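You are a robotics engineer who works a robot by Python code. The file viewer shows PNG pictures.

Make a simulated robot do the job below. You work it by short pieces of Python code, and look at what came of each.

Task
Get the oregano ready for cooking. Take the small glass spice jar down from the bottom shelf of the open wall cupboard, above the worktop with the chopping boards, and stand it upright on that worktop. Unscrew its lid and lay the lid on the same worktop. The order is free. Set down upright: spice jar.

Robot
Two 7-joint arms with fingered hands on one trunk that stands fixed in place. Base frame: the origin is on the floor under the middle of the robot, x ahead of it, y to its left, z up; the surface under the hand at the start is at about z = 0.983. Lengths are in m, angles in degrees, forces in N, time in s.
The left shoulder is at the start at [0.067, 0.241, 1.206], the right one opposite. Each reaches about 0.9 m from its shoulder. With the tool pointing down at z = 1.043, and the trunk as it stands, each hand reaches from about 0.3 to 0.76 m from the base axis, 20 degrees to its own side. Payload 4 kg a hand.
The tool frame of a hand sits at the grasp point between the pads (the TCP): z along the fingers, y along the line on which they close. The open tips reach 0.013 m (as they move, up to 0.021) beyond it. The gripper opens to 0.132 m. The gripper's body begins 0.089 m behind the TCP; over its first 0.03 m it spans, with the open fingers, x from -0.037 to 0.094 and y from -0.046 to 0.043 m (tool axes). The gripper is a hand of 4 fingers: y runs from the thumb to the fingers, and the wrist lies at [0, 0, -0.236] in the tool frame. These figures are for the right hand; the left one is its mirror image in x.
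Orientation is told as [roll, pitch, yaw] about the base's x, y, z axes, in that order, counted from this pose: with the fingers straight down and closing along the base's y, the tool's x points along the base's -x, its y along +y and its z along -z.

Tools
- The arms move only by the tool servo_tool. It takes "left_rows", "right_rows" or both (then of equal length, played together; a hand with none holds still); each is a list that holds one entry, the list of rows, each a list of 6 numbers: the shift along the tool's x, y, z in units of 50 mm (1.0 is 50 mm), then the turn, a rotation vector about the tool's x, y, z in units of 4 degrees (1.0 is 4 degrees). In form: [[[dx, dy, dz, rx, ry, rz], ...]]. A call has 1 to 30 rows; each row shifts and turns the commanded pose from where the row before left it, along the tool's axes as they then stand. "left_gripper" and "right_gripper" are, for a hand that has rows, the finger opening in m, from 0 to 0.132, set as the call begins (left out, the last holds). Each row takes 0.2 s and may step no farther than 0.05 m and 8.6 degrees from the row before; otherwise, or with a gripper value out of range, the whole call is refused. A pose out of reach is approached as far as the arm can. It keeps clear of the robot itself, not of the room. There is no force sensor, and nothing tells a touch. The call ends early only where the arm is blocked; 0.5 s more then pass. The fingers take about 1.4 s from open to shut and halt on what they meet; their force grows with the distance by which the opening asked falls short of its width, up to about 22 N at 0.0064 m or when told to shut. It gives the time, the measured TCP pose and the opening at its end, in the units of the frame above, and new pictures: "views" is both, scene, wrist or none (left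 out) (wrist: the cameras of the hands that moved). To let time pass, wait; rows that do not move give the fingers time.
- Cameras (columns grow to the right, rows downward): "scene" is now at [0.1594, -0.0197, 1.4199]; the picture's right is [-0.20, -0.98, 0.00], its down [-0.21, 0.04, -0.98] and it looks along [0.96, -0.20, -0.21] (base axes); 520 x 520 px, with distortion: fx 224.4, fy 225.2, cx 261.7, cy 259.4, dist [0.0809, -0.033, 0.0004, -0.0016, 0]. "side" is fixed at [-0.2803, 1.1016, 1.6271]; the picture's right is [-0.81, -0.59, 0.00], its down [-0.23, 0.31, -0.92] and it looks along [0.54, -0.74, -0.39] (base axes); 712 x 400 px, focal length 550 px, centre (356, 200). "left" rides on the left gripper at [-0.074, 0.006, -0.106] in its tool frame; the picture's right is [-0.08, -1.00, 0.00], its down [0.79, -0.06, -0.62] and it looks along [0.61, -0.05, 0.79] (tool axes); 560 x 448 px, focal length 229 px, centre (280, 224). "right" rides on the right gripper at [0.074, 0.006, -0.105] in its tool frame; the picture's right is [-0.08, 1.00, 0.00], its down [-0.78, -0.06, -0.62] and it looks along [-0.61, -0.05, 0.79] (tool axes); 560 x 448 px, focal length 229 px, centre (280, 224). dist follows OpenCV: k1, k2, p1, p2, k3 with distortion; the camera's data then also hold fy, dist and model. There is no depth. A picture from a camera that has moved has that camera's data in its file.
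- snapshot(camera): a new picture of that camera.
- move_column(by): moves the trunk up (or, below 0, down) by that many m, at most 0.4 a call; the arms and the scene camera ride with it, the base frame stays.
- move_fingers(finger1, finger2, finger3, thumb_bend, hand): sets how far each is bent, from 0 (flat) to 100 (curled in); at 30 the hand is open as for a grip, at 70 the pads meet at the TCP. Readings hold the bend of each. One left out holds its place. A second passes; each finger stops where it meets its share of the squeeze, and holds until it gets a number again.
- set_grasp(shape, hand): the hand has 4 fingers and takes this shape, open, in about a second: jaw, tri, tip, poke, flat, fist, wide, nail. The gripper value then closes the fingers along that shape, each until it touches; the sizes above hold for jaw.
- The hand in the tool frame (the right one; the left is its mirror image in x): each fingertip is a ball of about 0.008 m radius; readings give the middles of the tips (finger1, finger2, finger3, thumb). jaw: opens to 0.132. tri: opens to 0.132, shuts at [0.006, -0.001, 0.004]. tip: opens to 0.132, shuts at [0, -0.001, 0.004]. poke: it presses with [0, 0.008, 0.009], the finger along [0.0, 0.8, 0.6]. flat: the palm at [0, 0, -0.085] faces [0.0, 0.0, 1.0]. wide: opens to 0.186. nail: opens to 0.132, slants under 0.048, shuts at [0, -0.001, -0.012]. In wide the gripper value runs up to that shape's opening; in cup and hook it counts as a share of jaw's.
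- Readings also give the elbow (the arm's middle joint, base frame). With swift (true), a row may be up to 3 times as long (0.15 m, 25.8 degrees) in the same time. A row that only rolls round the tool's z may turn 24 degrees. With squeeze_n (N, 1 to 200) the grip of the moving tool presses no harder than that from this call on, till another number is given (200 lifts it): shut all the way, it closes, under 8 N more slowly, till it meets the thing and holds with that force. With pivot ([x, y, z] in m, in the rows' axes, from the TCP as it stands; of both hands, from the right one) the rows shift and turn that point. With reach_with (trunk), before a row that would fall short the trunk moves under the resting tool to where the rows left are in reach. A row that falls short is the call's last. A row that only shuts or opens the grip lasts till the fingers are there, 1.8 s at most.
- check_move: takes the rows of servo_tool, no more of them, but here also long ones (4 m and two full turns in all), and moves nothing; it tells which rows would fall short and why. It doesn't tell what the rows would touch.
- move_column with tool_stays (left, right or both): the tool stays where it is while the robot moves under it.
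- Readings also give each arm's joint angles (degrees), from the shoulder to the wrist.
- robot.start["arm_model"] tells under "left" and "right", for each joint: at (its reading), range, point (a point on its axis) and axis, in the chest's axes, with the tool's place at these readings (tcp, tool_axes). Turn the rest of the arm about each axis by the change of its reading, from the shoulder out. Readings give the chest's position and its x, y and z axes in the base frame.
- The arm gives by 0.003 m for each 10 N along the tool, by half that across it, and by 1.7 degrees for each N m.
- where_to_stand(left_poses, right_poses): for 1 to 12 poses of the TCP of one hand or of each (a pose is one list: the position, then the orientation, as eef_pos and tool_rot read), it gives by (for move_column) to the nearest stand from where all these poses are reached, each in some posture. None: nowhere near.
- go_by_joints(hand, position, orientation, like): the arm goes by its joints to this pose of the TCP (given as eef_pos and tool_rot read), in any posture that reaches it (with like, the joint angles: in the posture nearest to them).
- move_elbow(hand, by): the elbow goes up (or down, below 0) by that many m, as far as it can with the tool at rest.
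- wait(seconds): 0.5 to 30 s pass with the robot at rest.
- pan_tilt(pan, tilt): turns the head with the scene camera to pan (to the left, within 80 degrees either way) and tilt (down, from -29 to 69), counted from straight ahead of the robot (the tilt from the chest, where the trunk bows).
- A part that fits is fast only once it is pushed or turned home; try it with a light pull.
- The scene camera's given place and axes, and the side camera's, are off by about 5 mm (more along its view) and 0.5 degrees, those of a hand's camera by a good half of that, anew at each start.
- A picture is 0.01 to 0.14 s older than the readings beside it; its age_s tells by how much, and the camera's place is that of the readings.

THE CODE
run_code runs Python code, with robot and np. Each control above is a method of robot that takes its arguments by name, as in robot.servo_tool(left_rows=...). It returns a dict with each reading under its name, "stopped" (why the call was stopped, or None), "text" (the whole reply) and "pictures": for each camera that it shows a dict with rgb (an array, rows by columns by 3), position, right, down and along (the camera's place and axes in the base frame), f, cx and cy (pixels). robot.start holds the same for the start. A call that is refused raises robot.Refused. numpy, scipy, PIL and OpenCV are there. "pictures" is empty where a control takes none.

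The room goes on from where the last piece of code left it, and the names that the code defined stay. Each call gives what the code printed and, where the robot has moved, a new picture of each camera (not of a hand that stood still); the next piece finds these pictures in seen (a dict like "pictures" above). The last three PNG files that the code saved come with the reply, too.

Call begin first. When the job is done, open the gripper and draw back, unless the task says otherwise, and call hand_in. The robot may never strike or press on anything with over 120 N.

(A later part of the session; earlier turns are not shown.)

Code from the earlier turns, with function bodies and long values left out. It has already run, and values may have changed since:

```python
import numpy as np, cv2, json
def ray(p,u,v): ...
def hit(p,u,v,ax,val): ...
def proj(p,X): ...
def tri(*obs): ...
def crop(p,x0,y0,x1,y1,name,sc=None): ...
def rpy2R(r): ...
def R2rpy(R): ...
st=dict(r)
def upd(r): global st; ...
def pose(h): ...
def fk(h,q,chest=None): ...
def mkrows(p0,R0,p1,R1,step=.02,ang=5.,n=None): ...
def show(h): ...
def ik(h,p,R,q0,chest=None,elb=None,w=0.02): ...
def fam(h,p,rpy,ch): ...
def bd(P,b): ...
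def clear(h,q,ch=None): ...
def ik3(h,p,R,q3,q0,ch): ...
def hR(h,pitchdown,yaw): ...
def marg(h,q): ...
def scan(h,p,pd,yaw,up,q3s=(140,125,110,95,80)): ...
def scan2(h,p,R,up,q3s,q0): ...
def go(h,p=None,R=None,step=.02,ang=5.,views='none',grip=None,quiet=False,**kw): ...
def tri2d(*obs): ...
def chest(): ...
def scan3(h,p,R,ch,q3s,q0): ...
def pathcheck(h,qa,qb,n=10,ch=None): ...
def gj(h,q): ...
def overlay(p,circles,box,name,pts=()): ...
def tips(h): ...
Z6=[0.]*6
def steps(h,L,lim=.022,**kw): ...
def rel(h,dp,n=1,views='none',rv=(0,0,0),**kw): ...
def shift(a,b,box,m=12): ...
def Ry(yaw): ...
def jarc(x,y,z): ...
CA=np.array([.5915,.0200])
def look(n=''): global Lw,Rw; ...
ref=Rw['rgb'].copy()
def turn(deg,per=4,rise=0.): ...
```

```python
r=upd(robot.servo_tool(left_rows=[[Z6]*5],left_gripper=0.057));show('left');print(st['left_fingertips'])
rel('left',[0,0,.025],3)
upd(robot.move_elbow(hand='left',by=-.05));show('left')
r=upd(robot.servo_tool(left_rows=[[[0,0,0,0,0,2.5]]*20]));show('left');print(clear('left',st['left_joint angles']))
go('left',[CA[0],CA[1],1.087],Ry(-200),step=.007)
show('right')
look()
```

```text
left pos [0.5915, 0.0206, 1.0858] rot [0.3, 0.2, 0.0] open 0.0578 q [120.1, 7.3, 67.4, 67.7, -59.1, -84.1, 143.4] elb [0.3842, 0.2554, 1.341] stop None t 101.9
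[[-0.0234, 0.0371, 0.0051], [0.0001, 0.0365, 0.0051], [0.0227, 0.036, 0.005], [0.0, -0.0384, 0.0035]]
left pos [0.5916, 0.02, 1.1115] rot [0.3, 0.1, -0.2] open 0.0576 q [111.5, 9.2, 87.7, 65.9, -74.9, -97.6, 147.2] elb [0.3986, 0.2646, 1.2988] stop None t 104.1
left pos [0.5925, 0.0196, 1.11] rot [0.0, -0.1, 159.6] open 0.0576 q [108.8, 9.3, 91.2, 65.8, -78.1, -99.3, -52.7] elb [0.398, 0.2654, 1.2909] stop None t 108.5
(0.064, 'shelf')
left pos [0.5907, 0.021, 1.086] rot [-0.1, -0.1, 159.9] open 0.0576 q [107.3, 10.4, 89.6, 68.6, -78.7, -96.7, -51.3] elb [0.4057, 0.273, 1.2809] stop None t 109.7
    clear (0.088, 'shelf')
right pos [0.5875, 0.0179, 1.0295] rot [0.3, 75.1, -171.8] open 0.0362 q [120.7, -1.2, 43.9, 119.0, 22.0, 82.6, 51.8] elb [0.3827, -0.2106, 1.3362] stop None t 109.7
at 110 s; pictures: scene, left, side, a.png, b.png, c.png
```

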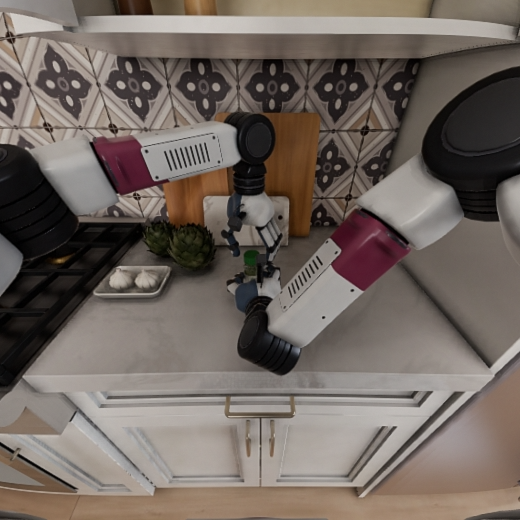

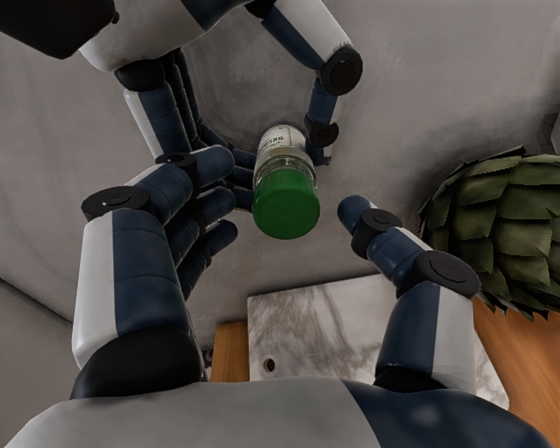

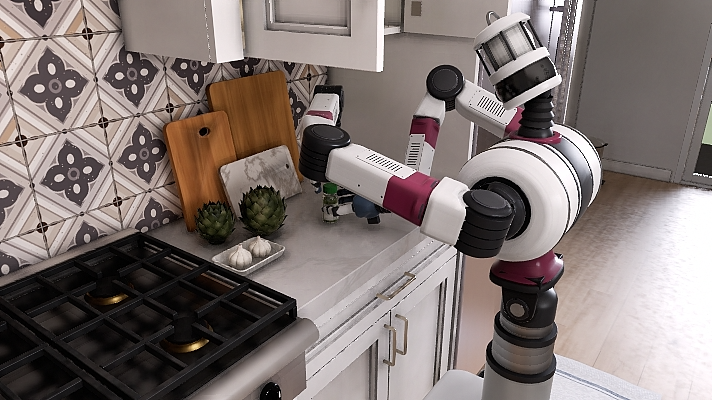

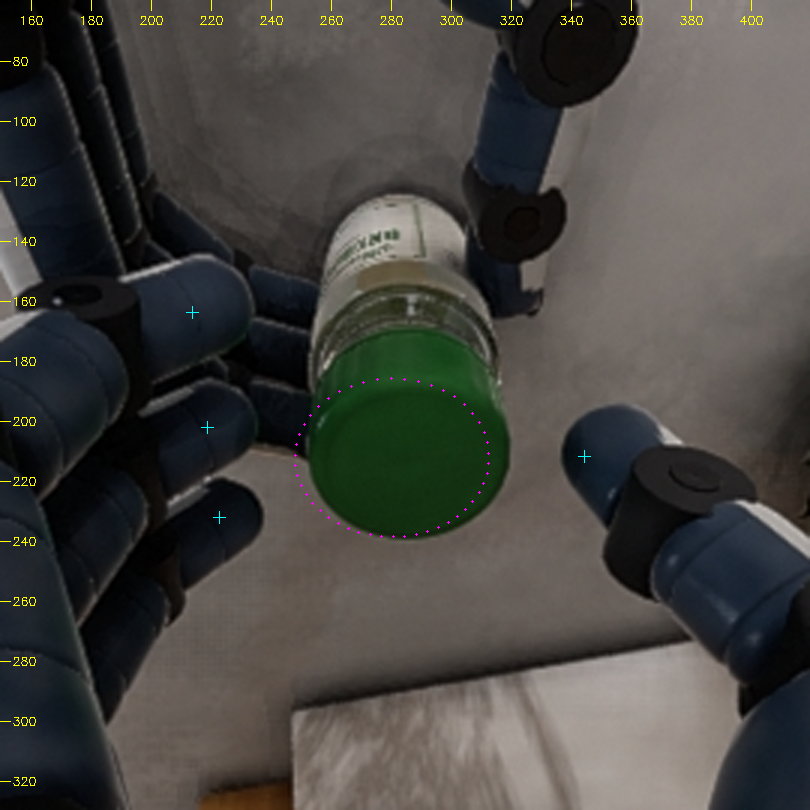

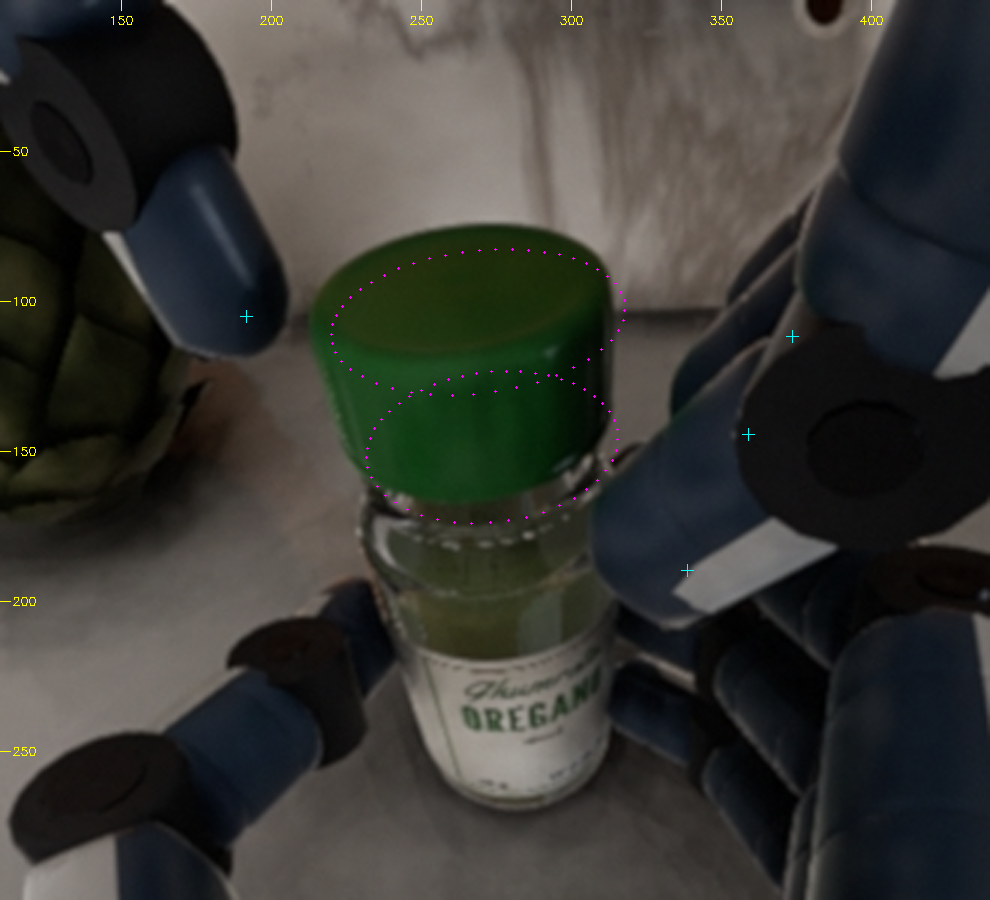

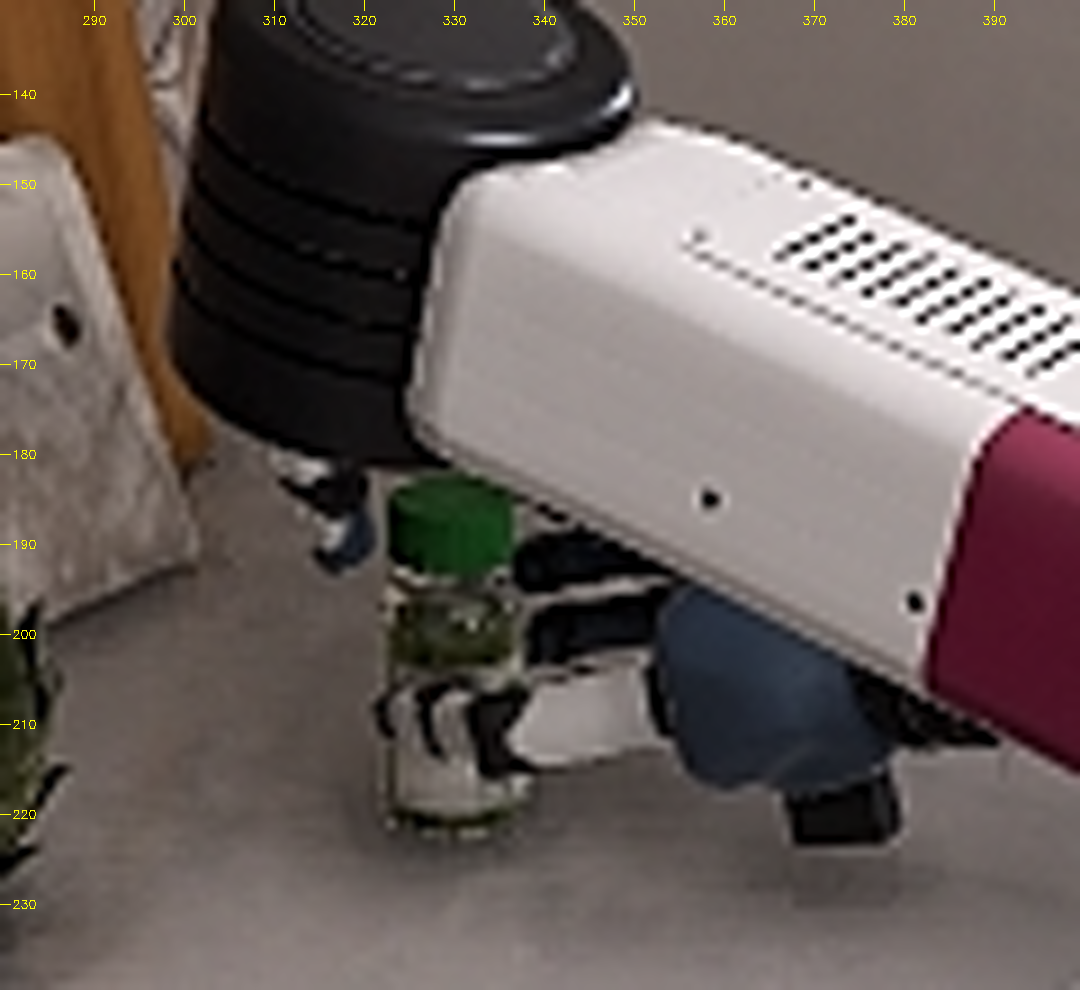

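```python
rel('left',[.0008,-.0008,.0015])
r=upd(robot.servo_tool(left_rows=[[Z6]*8],left_gripper=0.0,squeeze_n=7))
r=upd(robot.servo_tool(left_rows=[[Z6]*3],left_gripper=0.0,squeeze_n=200));show('left');print(st['left_fingertips'],st['left_bend'])
turn(100,5,.0012)
if not st['stopped'] and clear('left',st['left_joint angles'])[0]>.04:
    turn(100,5,.0012)
look()
```

```text
left pos [0.5916, 0.0197, 1.0883] rot [-0.1, -0.1, 159.8] open 0.0246 q [107.5, 10.2, 89.6, 68.1, -78.5, -96.8, -51.6] elb [0.4034, 0.2725, 1.2821] stop None t 113.9
[[-0.0227, 0.0058, 0.0047], [-0.0005, 0.0245, 0.0045], [0.0231, 0.0111, 0.0052], [0.0006, -0.0269, 0.0029]] [71.0, 60.0, 67.0, 59.0]
left pos [0.5911, 0.0201, 1.0906] rot [0.2, 0.0, -99.9] open 0.0235 q [108.6, 10.0, 86.0, 67.9, -75.8, -94.2, 47.9] elb [0.3959, 0.2717, 1.2955] stop None t 118.4
    [[-0.0227, 0.0058, 0.0047], [0.001, 0.0253, 0.0053], [0.0231, 0.0111, 0.0052], [0.0006, -0.0264, 0.0027]] (0.083, 'ldoor')
right pos [0.5871, 0.0181, 1.0297] rot [0.2, 75.3, -171.9] open 0.0356 q [119.5, -1.6, 43.2, 118.2, 21.4, 82.6, 52.2] elb [0.3843, -0.2114, 1.3418] stop None t 118.4
    label shift (0.79, -1.32)
left pos [0.5927, 0.021, 1.0925] rot [0.2, 0.1, 0.3] open 0.024 q [113.5, 9.0, 77.9, 67.1, -68.6, -90.0, 146.2] elb [0.3931, 0.2664, 1.3176] stop None t 122.8
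    [[-0.0227, 0.0058, 0.0047], [0.001, 0.0253, 0.0053], [0.0231, 0.0111, 0.0052], [0.0006, -0.0264, 0.0027]] (0.06, 'ldoor')
right pos [0.5874, 0.0179, 1.0294] rot [0.0, 74.9, -172.0] open 0.0361 q [119.5, -1.4, 43.4, 118.3, 21.4, 82.6, 52.1] elb [0.3877, -0.2121, 1.338] stop None t 122.8
    label shift (0.66, -1.67)
at 123 s; pictures: scene, left, side, a.png, b.png, c.png
```

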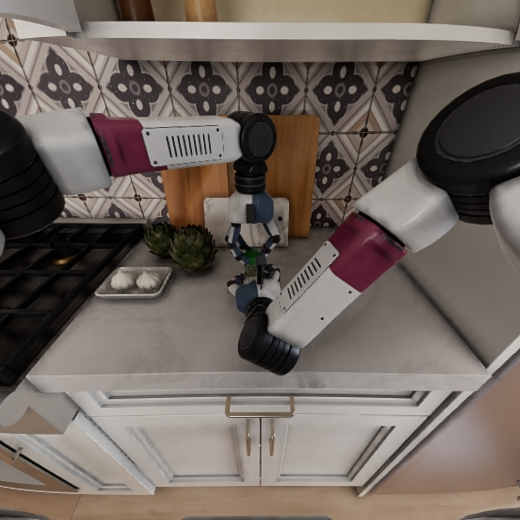

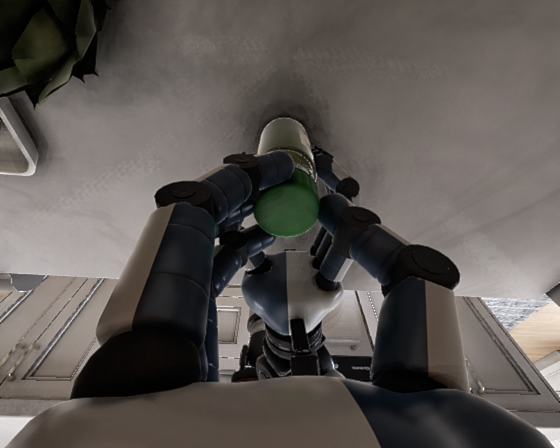

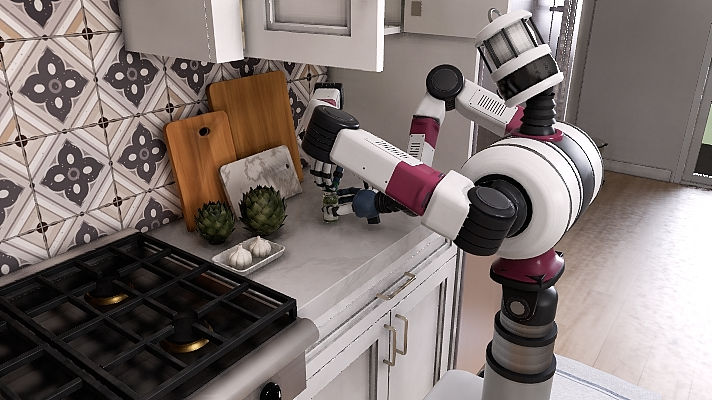

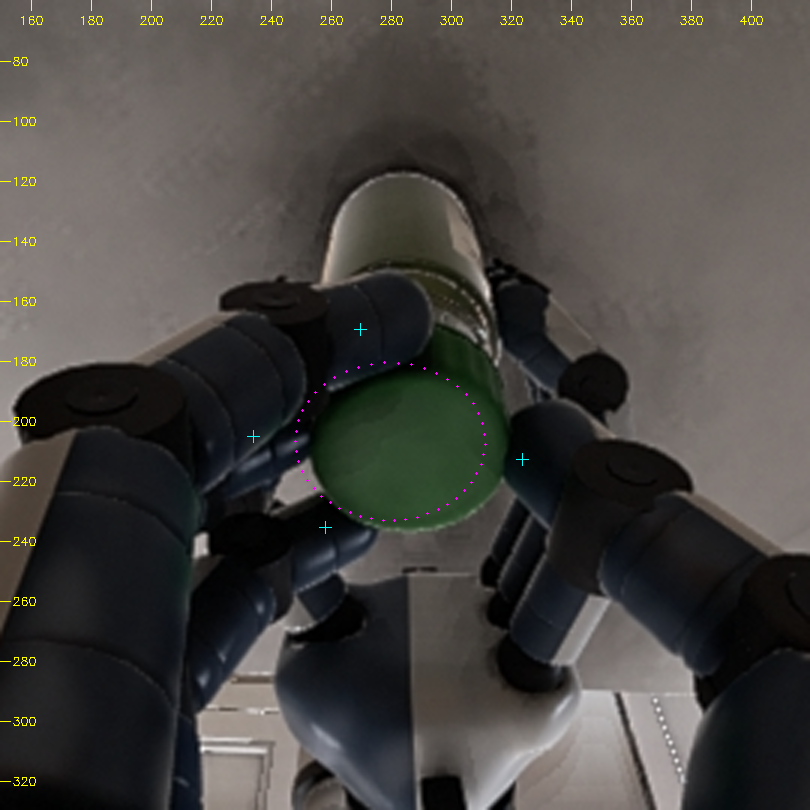

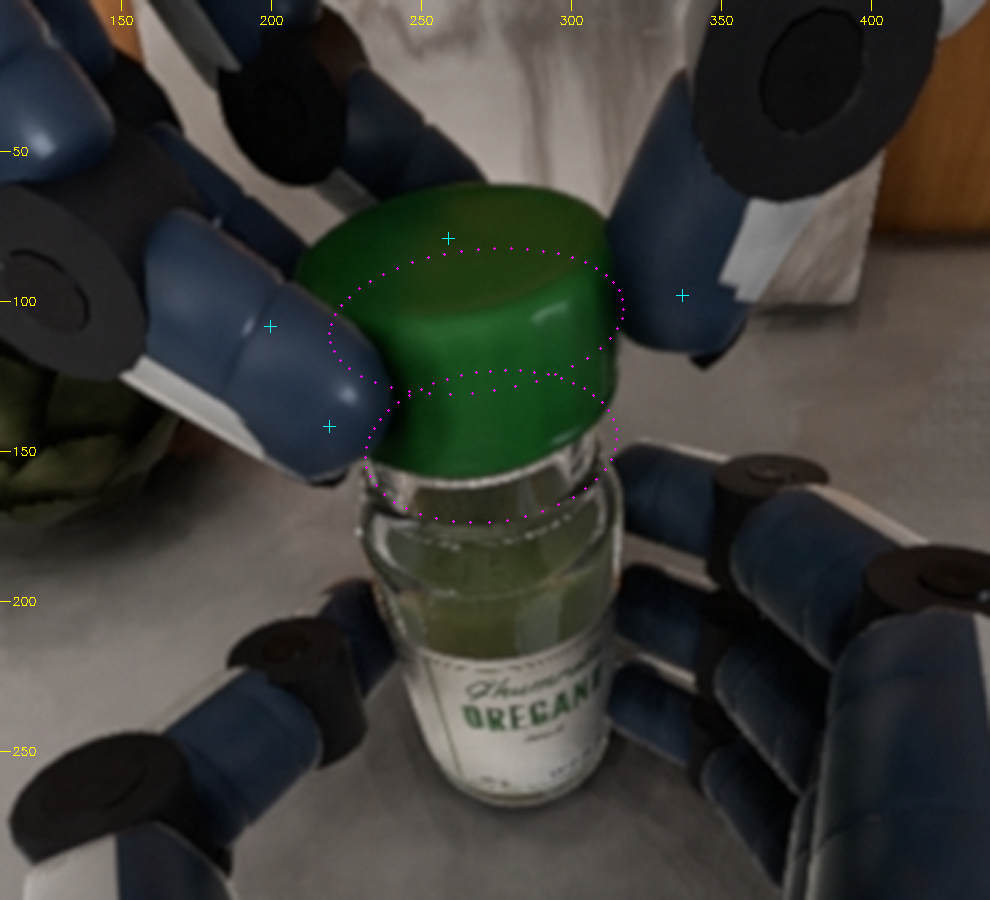

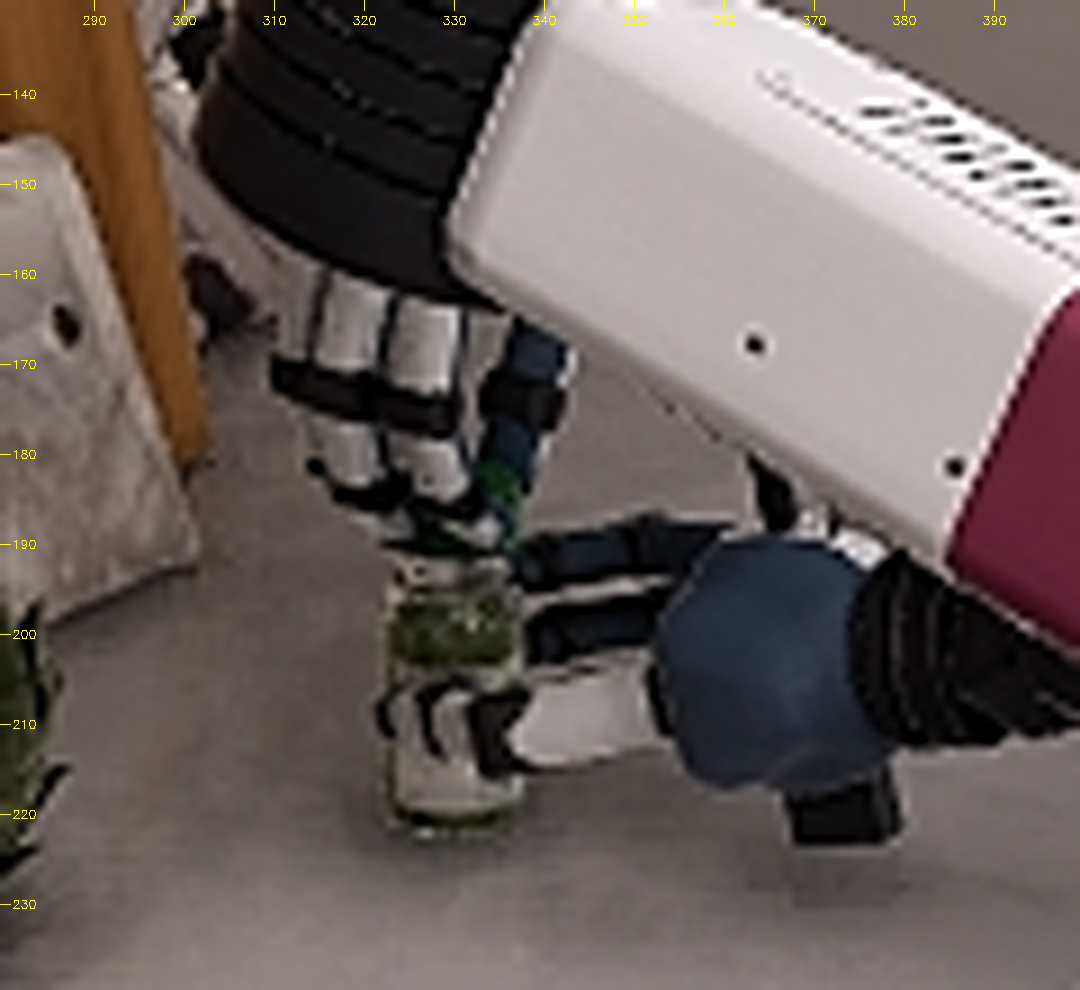

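```python
b=Rw['rgb'].copy()
rel('left',[0,0,.003],2);show('left');show('right')
look()
print('label',shift(b,Rw['rgb'],(262,228,305,262),25),'cap',shift(b,Rw['rgb'],(250,55,300,110),25),'bg',shift(b,Rw['rgb'],(20,120,120,190),10))
```

```text
left pos [0.5915, 0.0203, 1.0964] rot [0.2, 0.0, 0.2] open 0.024 q [113.8, 9.0, 78.0, 67.1, -68.4, -90.2, 146.1] elb [0.3891, 0.2682, 1.3199] stop None t 123.4
right pos [0.5873, 0.0179, 1.0294] rot [0.1, 75.0, -171.9] open 0.0361 q [119.5, -1.4, 43.4, 118.3, 21.4, 82.6, 52.1] elb [0.3877, -0.2121, 1.338] stop None t 123.4
label (0.06, 0.07) cap (-1.44, -8.76) bg (0.21, -0.15)
at 123 s; pictures: scene, left, side, a.png, b.png, c.png
```

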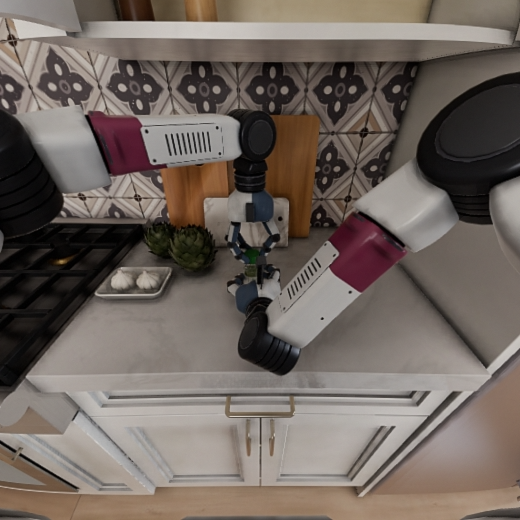

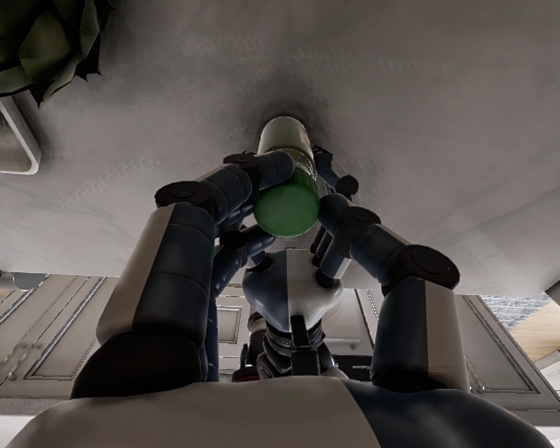

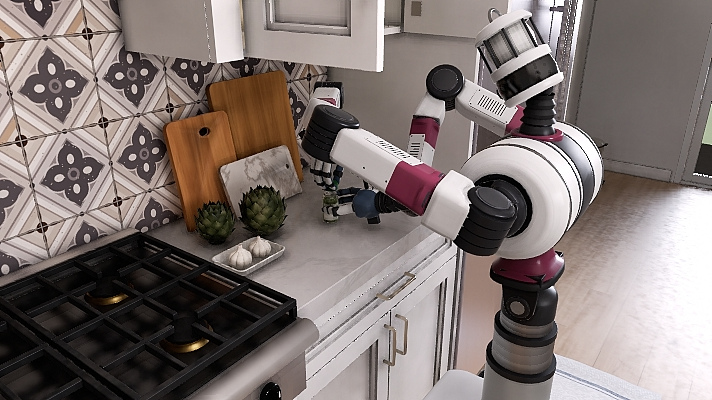

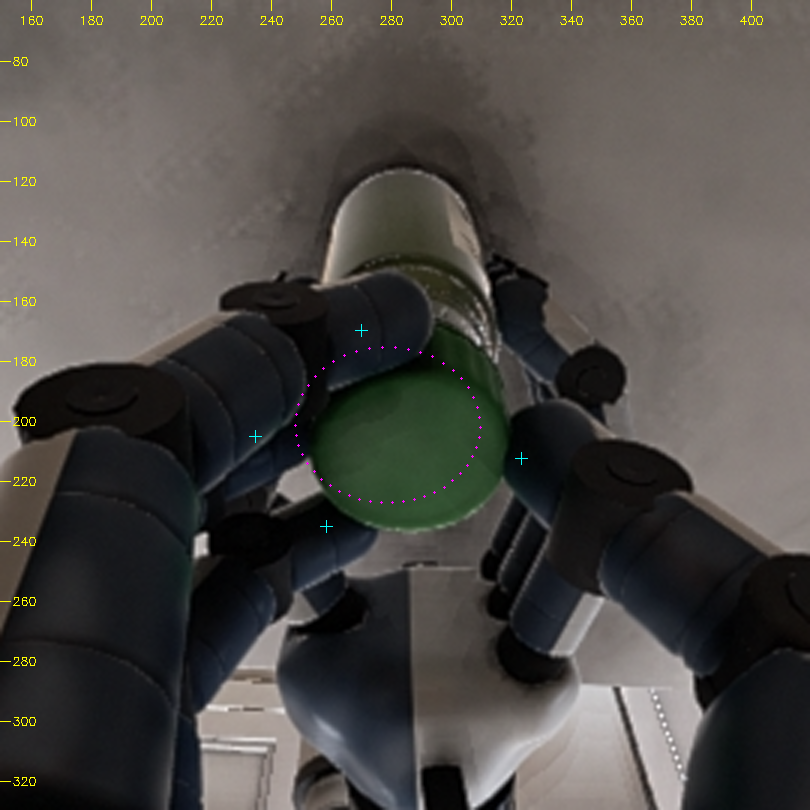

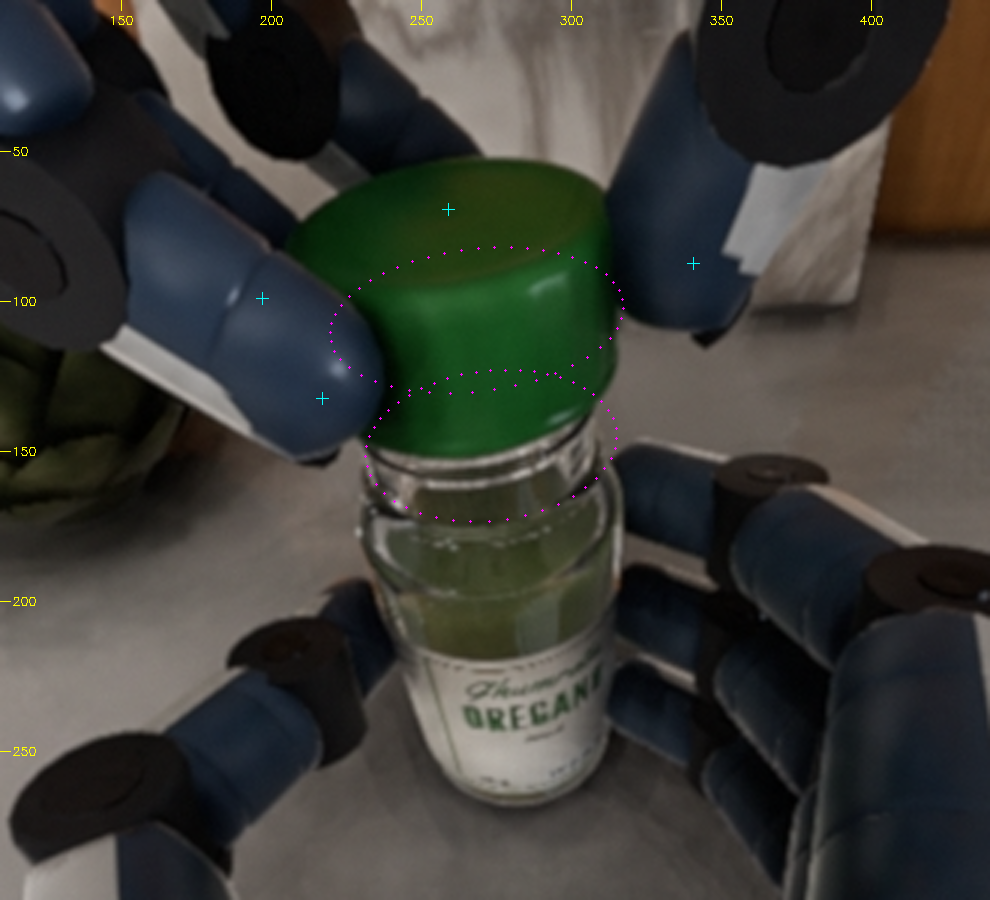

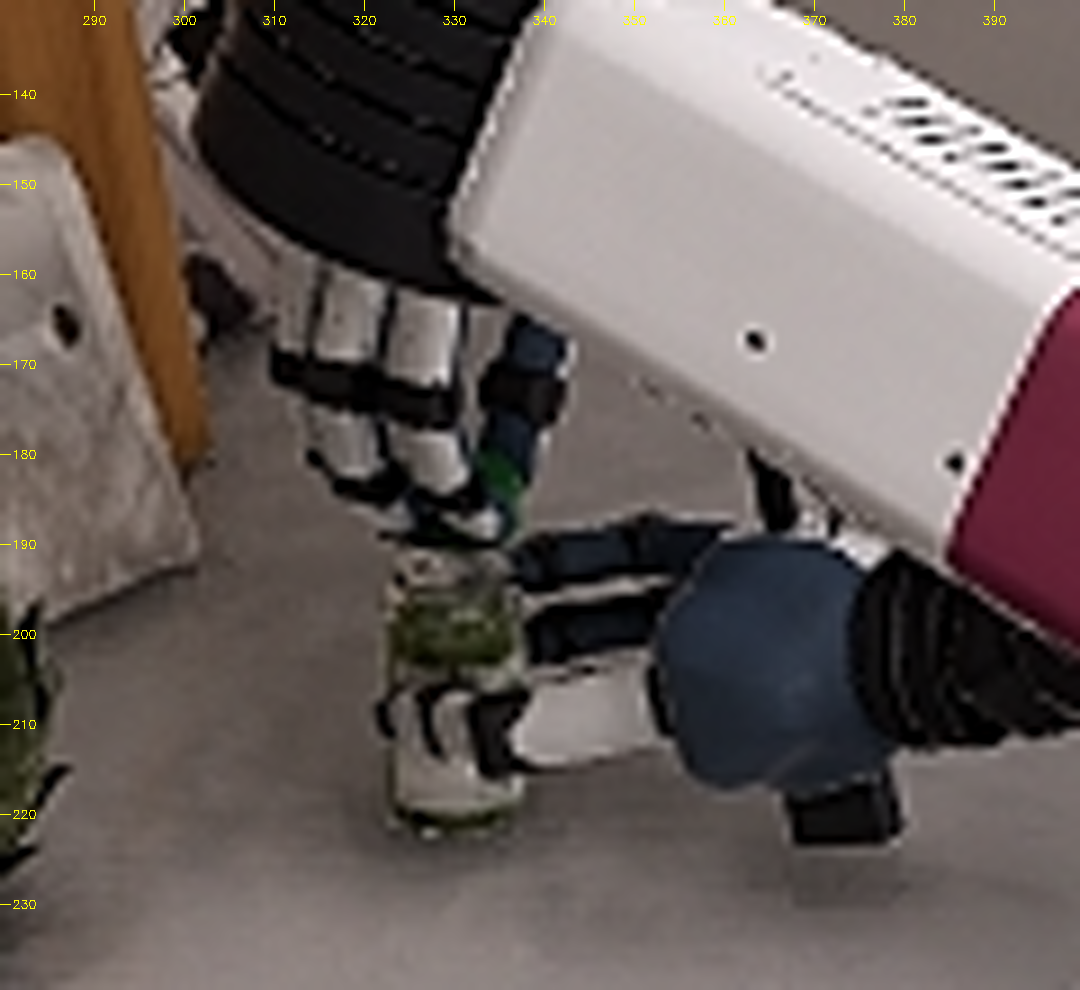

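```python
rel('left',[0,0,.028],5);show('left')
Ro=robot.snapshot(camera='right')['pictures']['right'];crop(Ro,110,0,440,300,'a.png')
if st['left_opening']>.02:
    steps('left',[([.575,.12,1.122],Ry(-15)),([.485,.185,1.11],Ry(-20)),([.485,.185,1.03],Ry(-20))],lim=.03,step=.015)
    print(st['left_fingertips'])
```

```text
left pos [0.5921, 0.0182, 1.1242] rot [0.1, 0.1, 0.1] open 0.0243 q [117.3, 8.1, 78.9, 64.6, -66.2, -93.3, 145.1] elb [0.3892, 0.259, 1.331] stop None t 125.0
left pos [0.5722, 0.1221, 1.1234] rot [-0.3, 0.0, -15.0] open 0.0242 q [119.0, 25.4, 78.9, 80.9, -68.0, -93.4, 129.0] elb [0.3682, 0.3626, 1.3285] stop None t 126.9
    clear (0.059, 'ldoor')
left pos [0.4866, 0.1845, 1.1092] rot [0.1, 0.3, -19.8] open 0.0242 q [120.1, 42.2, 79.5, 105.9, -69.4, -92.2, 132.4] elb [0.3175, 0.4497, 1.3227] stop None t 129.1
    clear (0.07, 'ldoor')
left pos [0.4856, 0.1843, 1.0297] rot [0.3, -0.2, -19.9] open 0.0241 q [115.1, 43.4, 74.0, 111.0, -76.6, -83.6, 134.8] elb [0.3198, 0.4565, 1.2955] stop None t 130.7
    clear (0.128, 'top')
[[-0.0228, 0.0067, 0.0052], [0.001, 0.0253, 0.0053], [0.0231, 0.0111, 0.0052], [0.0006, -0.0264, 0.0027]]
at 131 s; pictures: scene, left, side, a.png
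```

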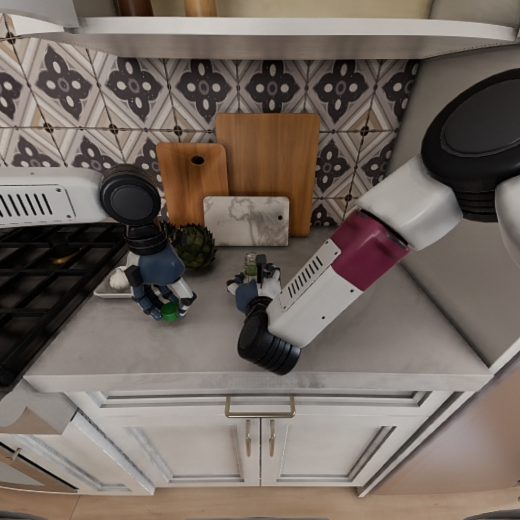

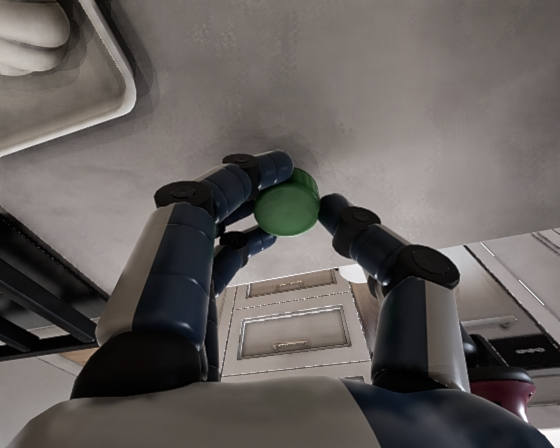

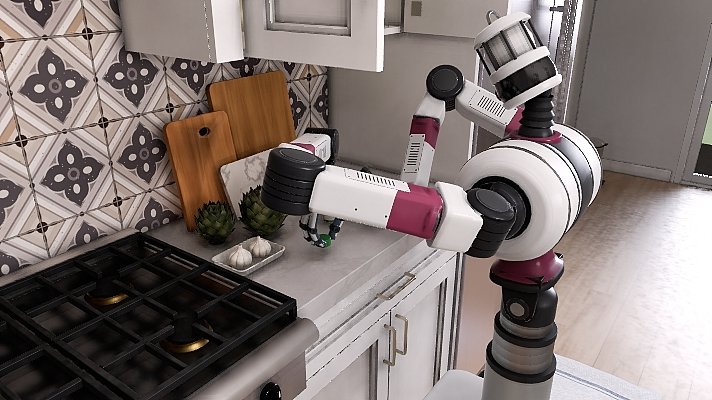

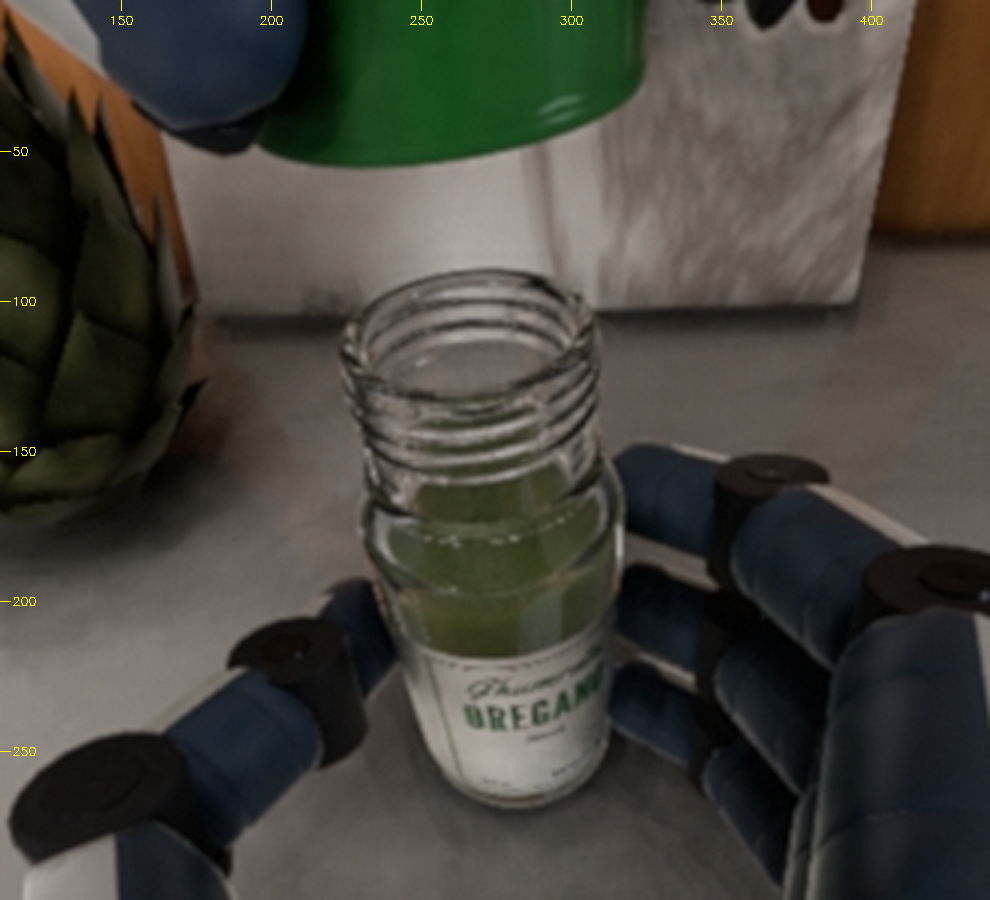

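```python
go('left',[.485,.185,1.009],Ry(-20),step=.007)
base=robot.snapshot(camera='left')['pictures']['left']['rgb'];prev=base
for i in range(7):
    r=rel('left',[0,0,-.002],views='wrist');im=r['pictures']['left']['rgb']
    sj=shift(base,im,(292,165,322,240));sb=shift(prev,im,(20,30,130,130));prev=im
    print(st['left_eef_pos'],st['left_tool_rot'],st['left_opening'],'cap',sj,'bg',sb,r['stopped'])
    if np.hypot(*sb)<1.2 or r['stopped']: break
crop(robot.snapshot(camera='side')['pictures']['side'],280,200,370,280,'a.png')
crop(robot.snapshot(camera='scene')['pictures']['scene'],120,270,230,360,'b.png')
```

```text
left pos [0.4852, 0.1846, 1.0087] rot [0.1, -0.2, -20.2] open 0.0241 q [110.0, 43.7, 74.6, 111.0, -80.3, -82.3, 134.8] elb [0.3256, 0.4548, 1.2787] stop None t 131.8
    clear (0.107, 'top')
[0.4844, 0.1853, 1.0058] [0.1, -0.2, -20.2] 0.0241 cap (0.03, -0.01) bg (-2.98, 0.51) None
[0.4852, 0.1852, 1.0057] [0.1, -0.2, -20.2] 0.0241 cap (0.03, -0.01) bg (0.33, 1.27) None
[0.4849, 0.1842, 1.0031] [0.1, -0.2, -20.2] 0.0241 cap (0.03, -0.03) bg (-3.96, 0.5) None
[0.4853, 0.1841, 1.0004] [0.1, -0.2, -20.2] 0.0241 cap (0.02, -0.03) bg (-1.72, 3.1) None
[0.4846, 0.1865, 1.0011] [0.1, -0.2, -20.2] 0.0241 cap (0.29, 0.11) bg (-0.88, -0.89) None
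[0.4853, 0.1853, 0.9987] [0.2, -0.3, -20.2] 0.0249 cap (0.95, 0.71) bg (-1.4, 0.36) None
[0.4855, 0.1852, 0.9984] [0.2, -0.3, -20.2] 0.0248 cap (1.05, 1.0) bg (-0.15, 0.6) None
at 136 s; pictures: scene, left, side, a.png, b.png
```

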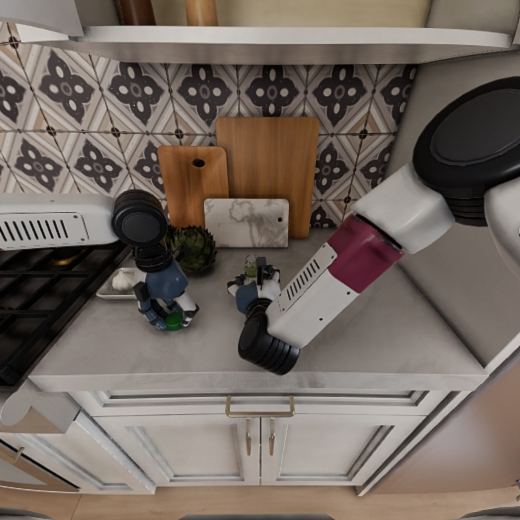

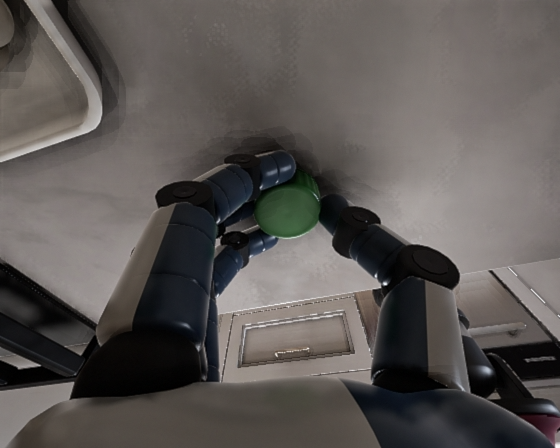

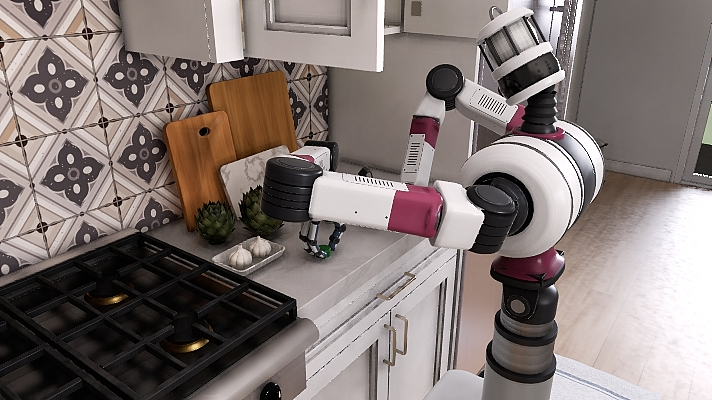

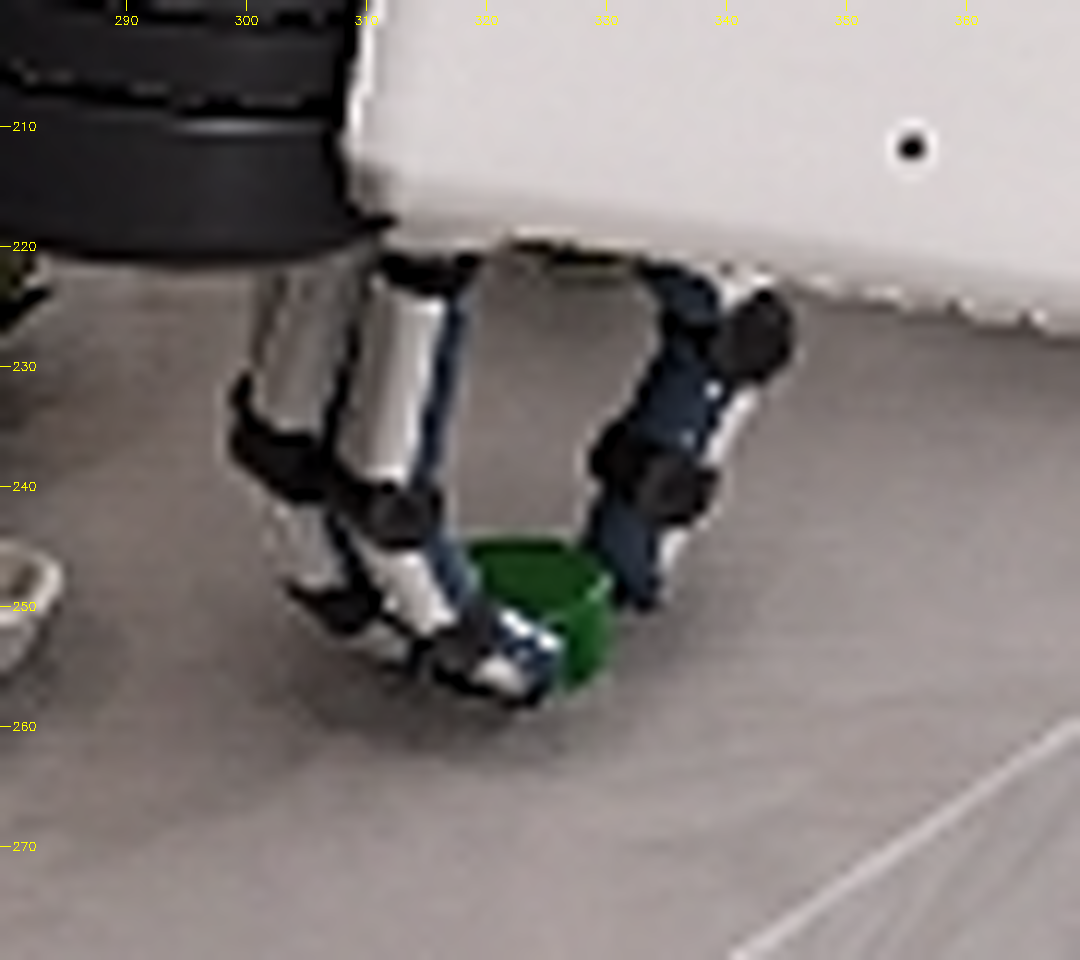

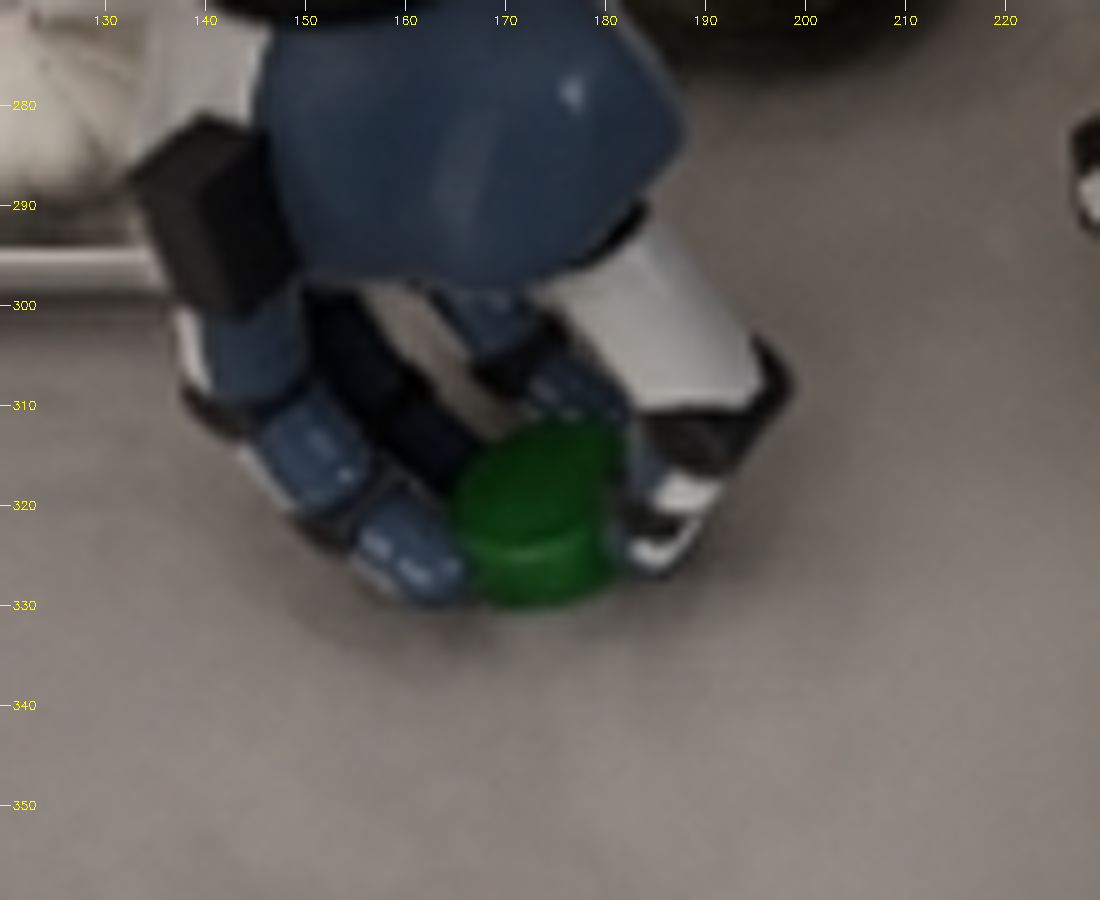

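```python
rel('left',[0,0,.003]);show('left')
r=upd(robot.servo_tool(left_rows=[[Z6]*6],left_gripper=0.062));show('left')
rel('left',[0,0,.03],5)
go('left',[.47,.22,1.10],Ry(-20),step=.015)
```

```text
left pos [0.4856, 0.1849, 0.9986] rot [0.2, -0.2, -20.2] open 0.0248 q [109.5, 43.6, 73.7, 111.0, -81.2, -81.2, 134.9] elb [0.3238, 0.4559, 1.2775] stop None t 136.1
left pos [0.4858, 0.1849, 0.9969] rot [0.1, -0.2, -20.2] open 0.063 q [109.3, 43.6, 73.6, 111.1, -81.3, -81.0, 134.9] elb [0.3239, 0.4585, 1.2762] stop None t 138.4
left pos [0.4691, 0.2202, 1.0998] rot [-0.1, -0.1, -20.2] open 0.0629 q [118.1, 49.4, 79.5, 111.0, -71.8, -92.3, 130.4] elb [0.2896, 0.4783, 1.3162] stop None t 141.5
    clear (0.073, 'ldoor')
at 142 s; pictures: scene, left, side
```

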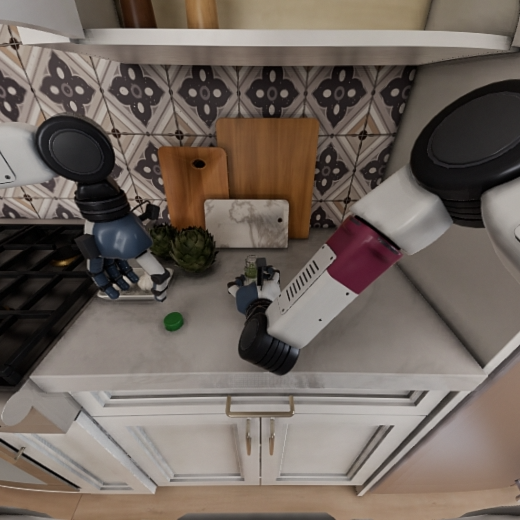

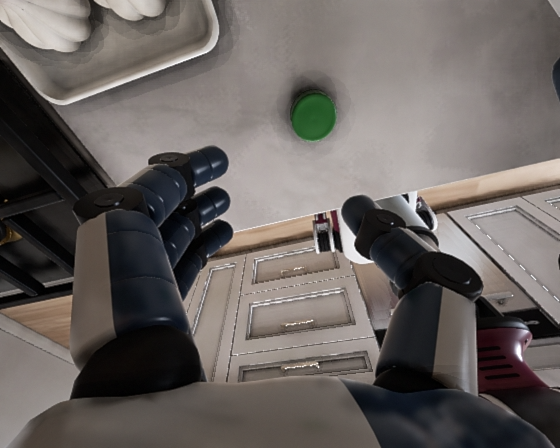

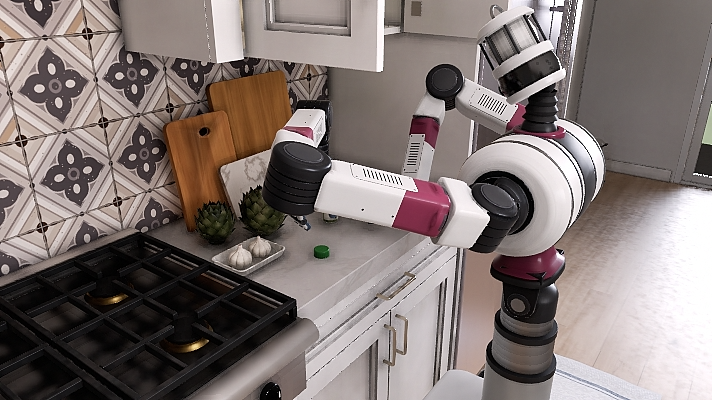

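```python
b=robot.snapshot(camera='right')['pictures']['right']['rgb']
r=upd(robot.servo_tool(right_rows=[[Z6]*5],right_gripper=0.046));show('right')
r=upd(robot.servo_tool(right_rows=[[Z6]*5],right_gripper=0.085,views='wrist'));show('right')
print('label',shift(b,r['pictures']['right']['rgb'],(262,228,305,262),25))
p,R=pose('right')
T1=p-R[:,2]*.07;T2=T1+[0,-.01,.10]
print(robot.check_move(right_rows=[mkrows(p,R,T1,R)+mkrows(T1,R,T2,R)])['text'])
scan3('right',T1,R,chest(),(35,45,55),st['right_joint angles']);scan3('right',T2,R,chest(),(35,45,55),st['right_joint angles'])
```

```text
right pos [0.5874, 0.0184, 1.0285] rot [0.3, 75.0, -171.7] open 0.0446 q [118.1, -1.8, 42.7, 117.5, 20.8, 82.5, 52.5] elb [0.3821, -0.2102, 1.3383] stop None t 143.3
right pos [0.5874, 0.0184, 1.0284] rot [0.3, 75.0, -171.7] open 0.0837 q [118.1, -1.9, 42.7, 117.5, 20.8, 82.5, 52.5] elb [0.3833, -0.2115, 1.3411] stop None t 145.1
label (0.08, -2.19)
every row is in reach
right fingertips at the last pose, as now bent (base frame): [[0.54, -0.051, 1.167], [0.533, -0.051, 1.145], [0.527, -0.052, 1.123], [0.517, 0.05, 1.145]]
right [0.52  0.009 1.047] [   0.   75. -172.]
     [138. -23.  35. 130.  34.  79.  80.] 0.0 elb [ 0.299 -0.092  1.418] marg (0, 2) (0.057, 'top')
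     [122.  -4.  45. 130.  26.  92.  58.] 0.0 elb [ 0.371 -0.195  1.364] marg (14, 4) (0.057, 'top')
     [109.   7.  55. 130.  17.  99.  40.] 0.0 elb [ 0.399 -0.258  1.295] marg (14, 4) (0.057, 'top')
right [ 0.52  -0.001  1.147] [   0.   75. -172.]
     [171. -31.  35. 135.  35.  52.  94.] 0.0 elb [ 0.151 -0.053  1.491] marg (-8, 2) (0.157, 'top')
     [149.  -6.  45. 135.  38.  73.  63.] 0.0 elb [ 0.272 -0.186  1.485] marg (9, 4) (0.087, 'rdoor0')
     [134.   7.  55. 135.  34.  85.  47.] 0.0 elb [ 0.333 -0.257  1.43 ] marg (9, 4) (0.032, 'rdoor0')
at 145 s; pictures: scene, right, side
```

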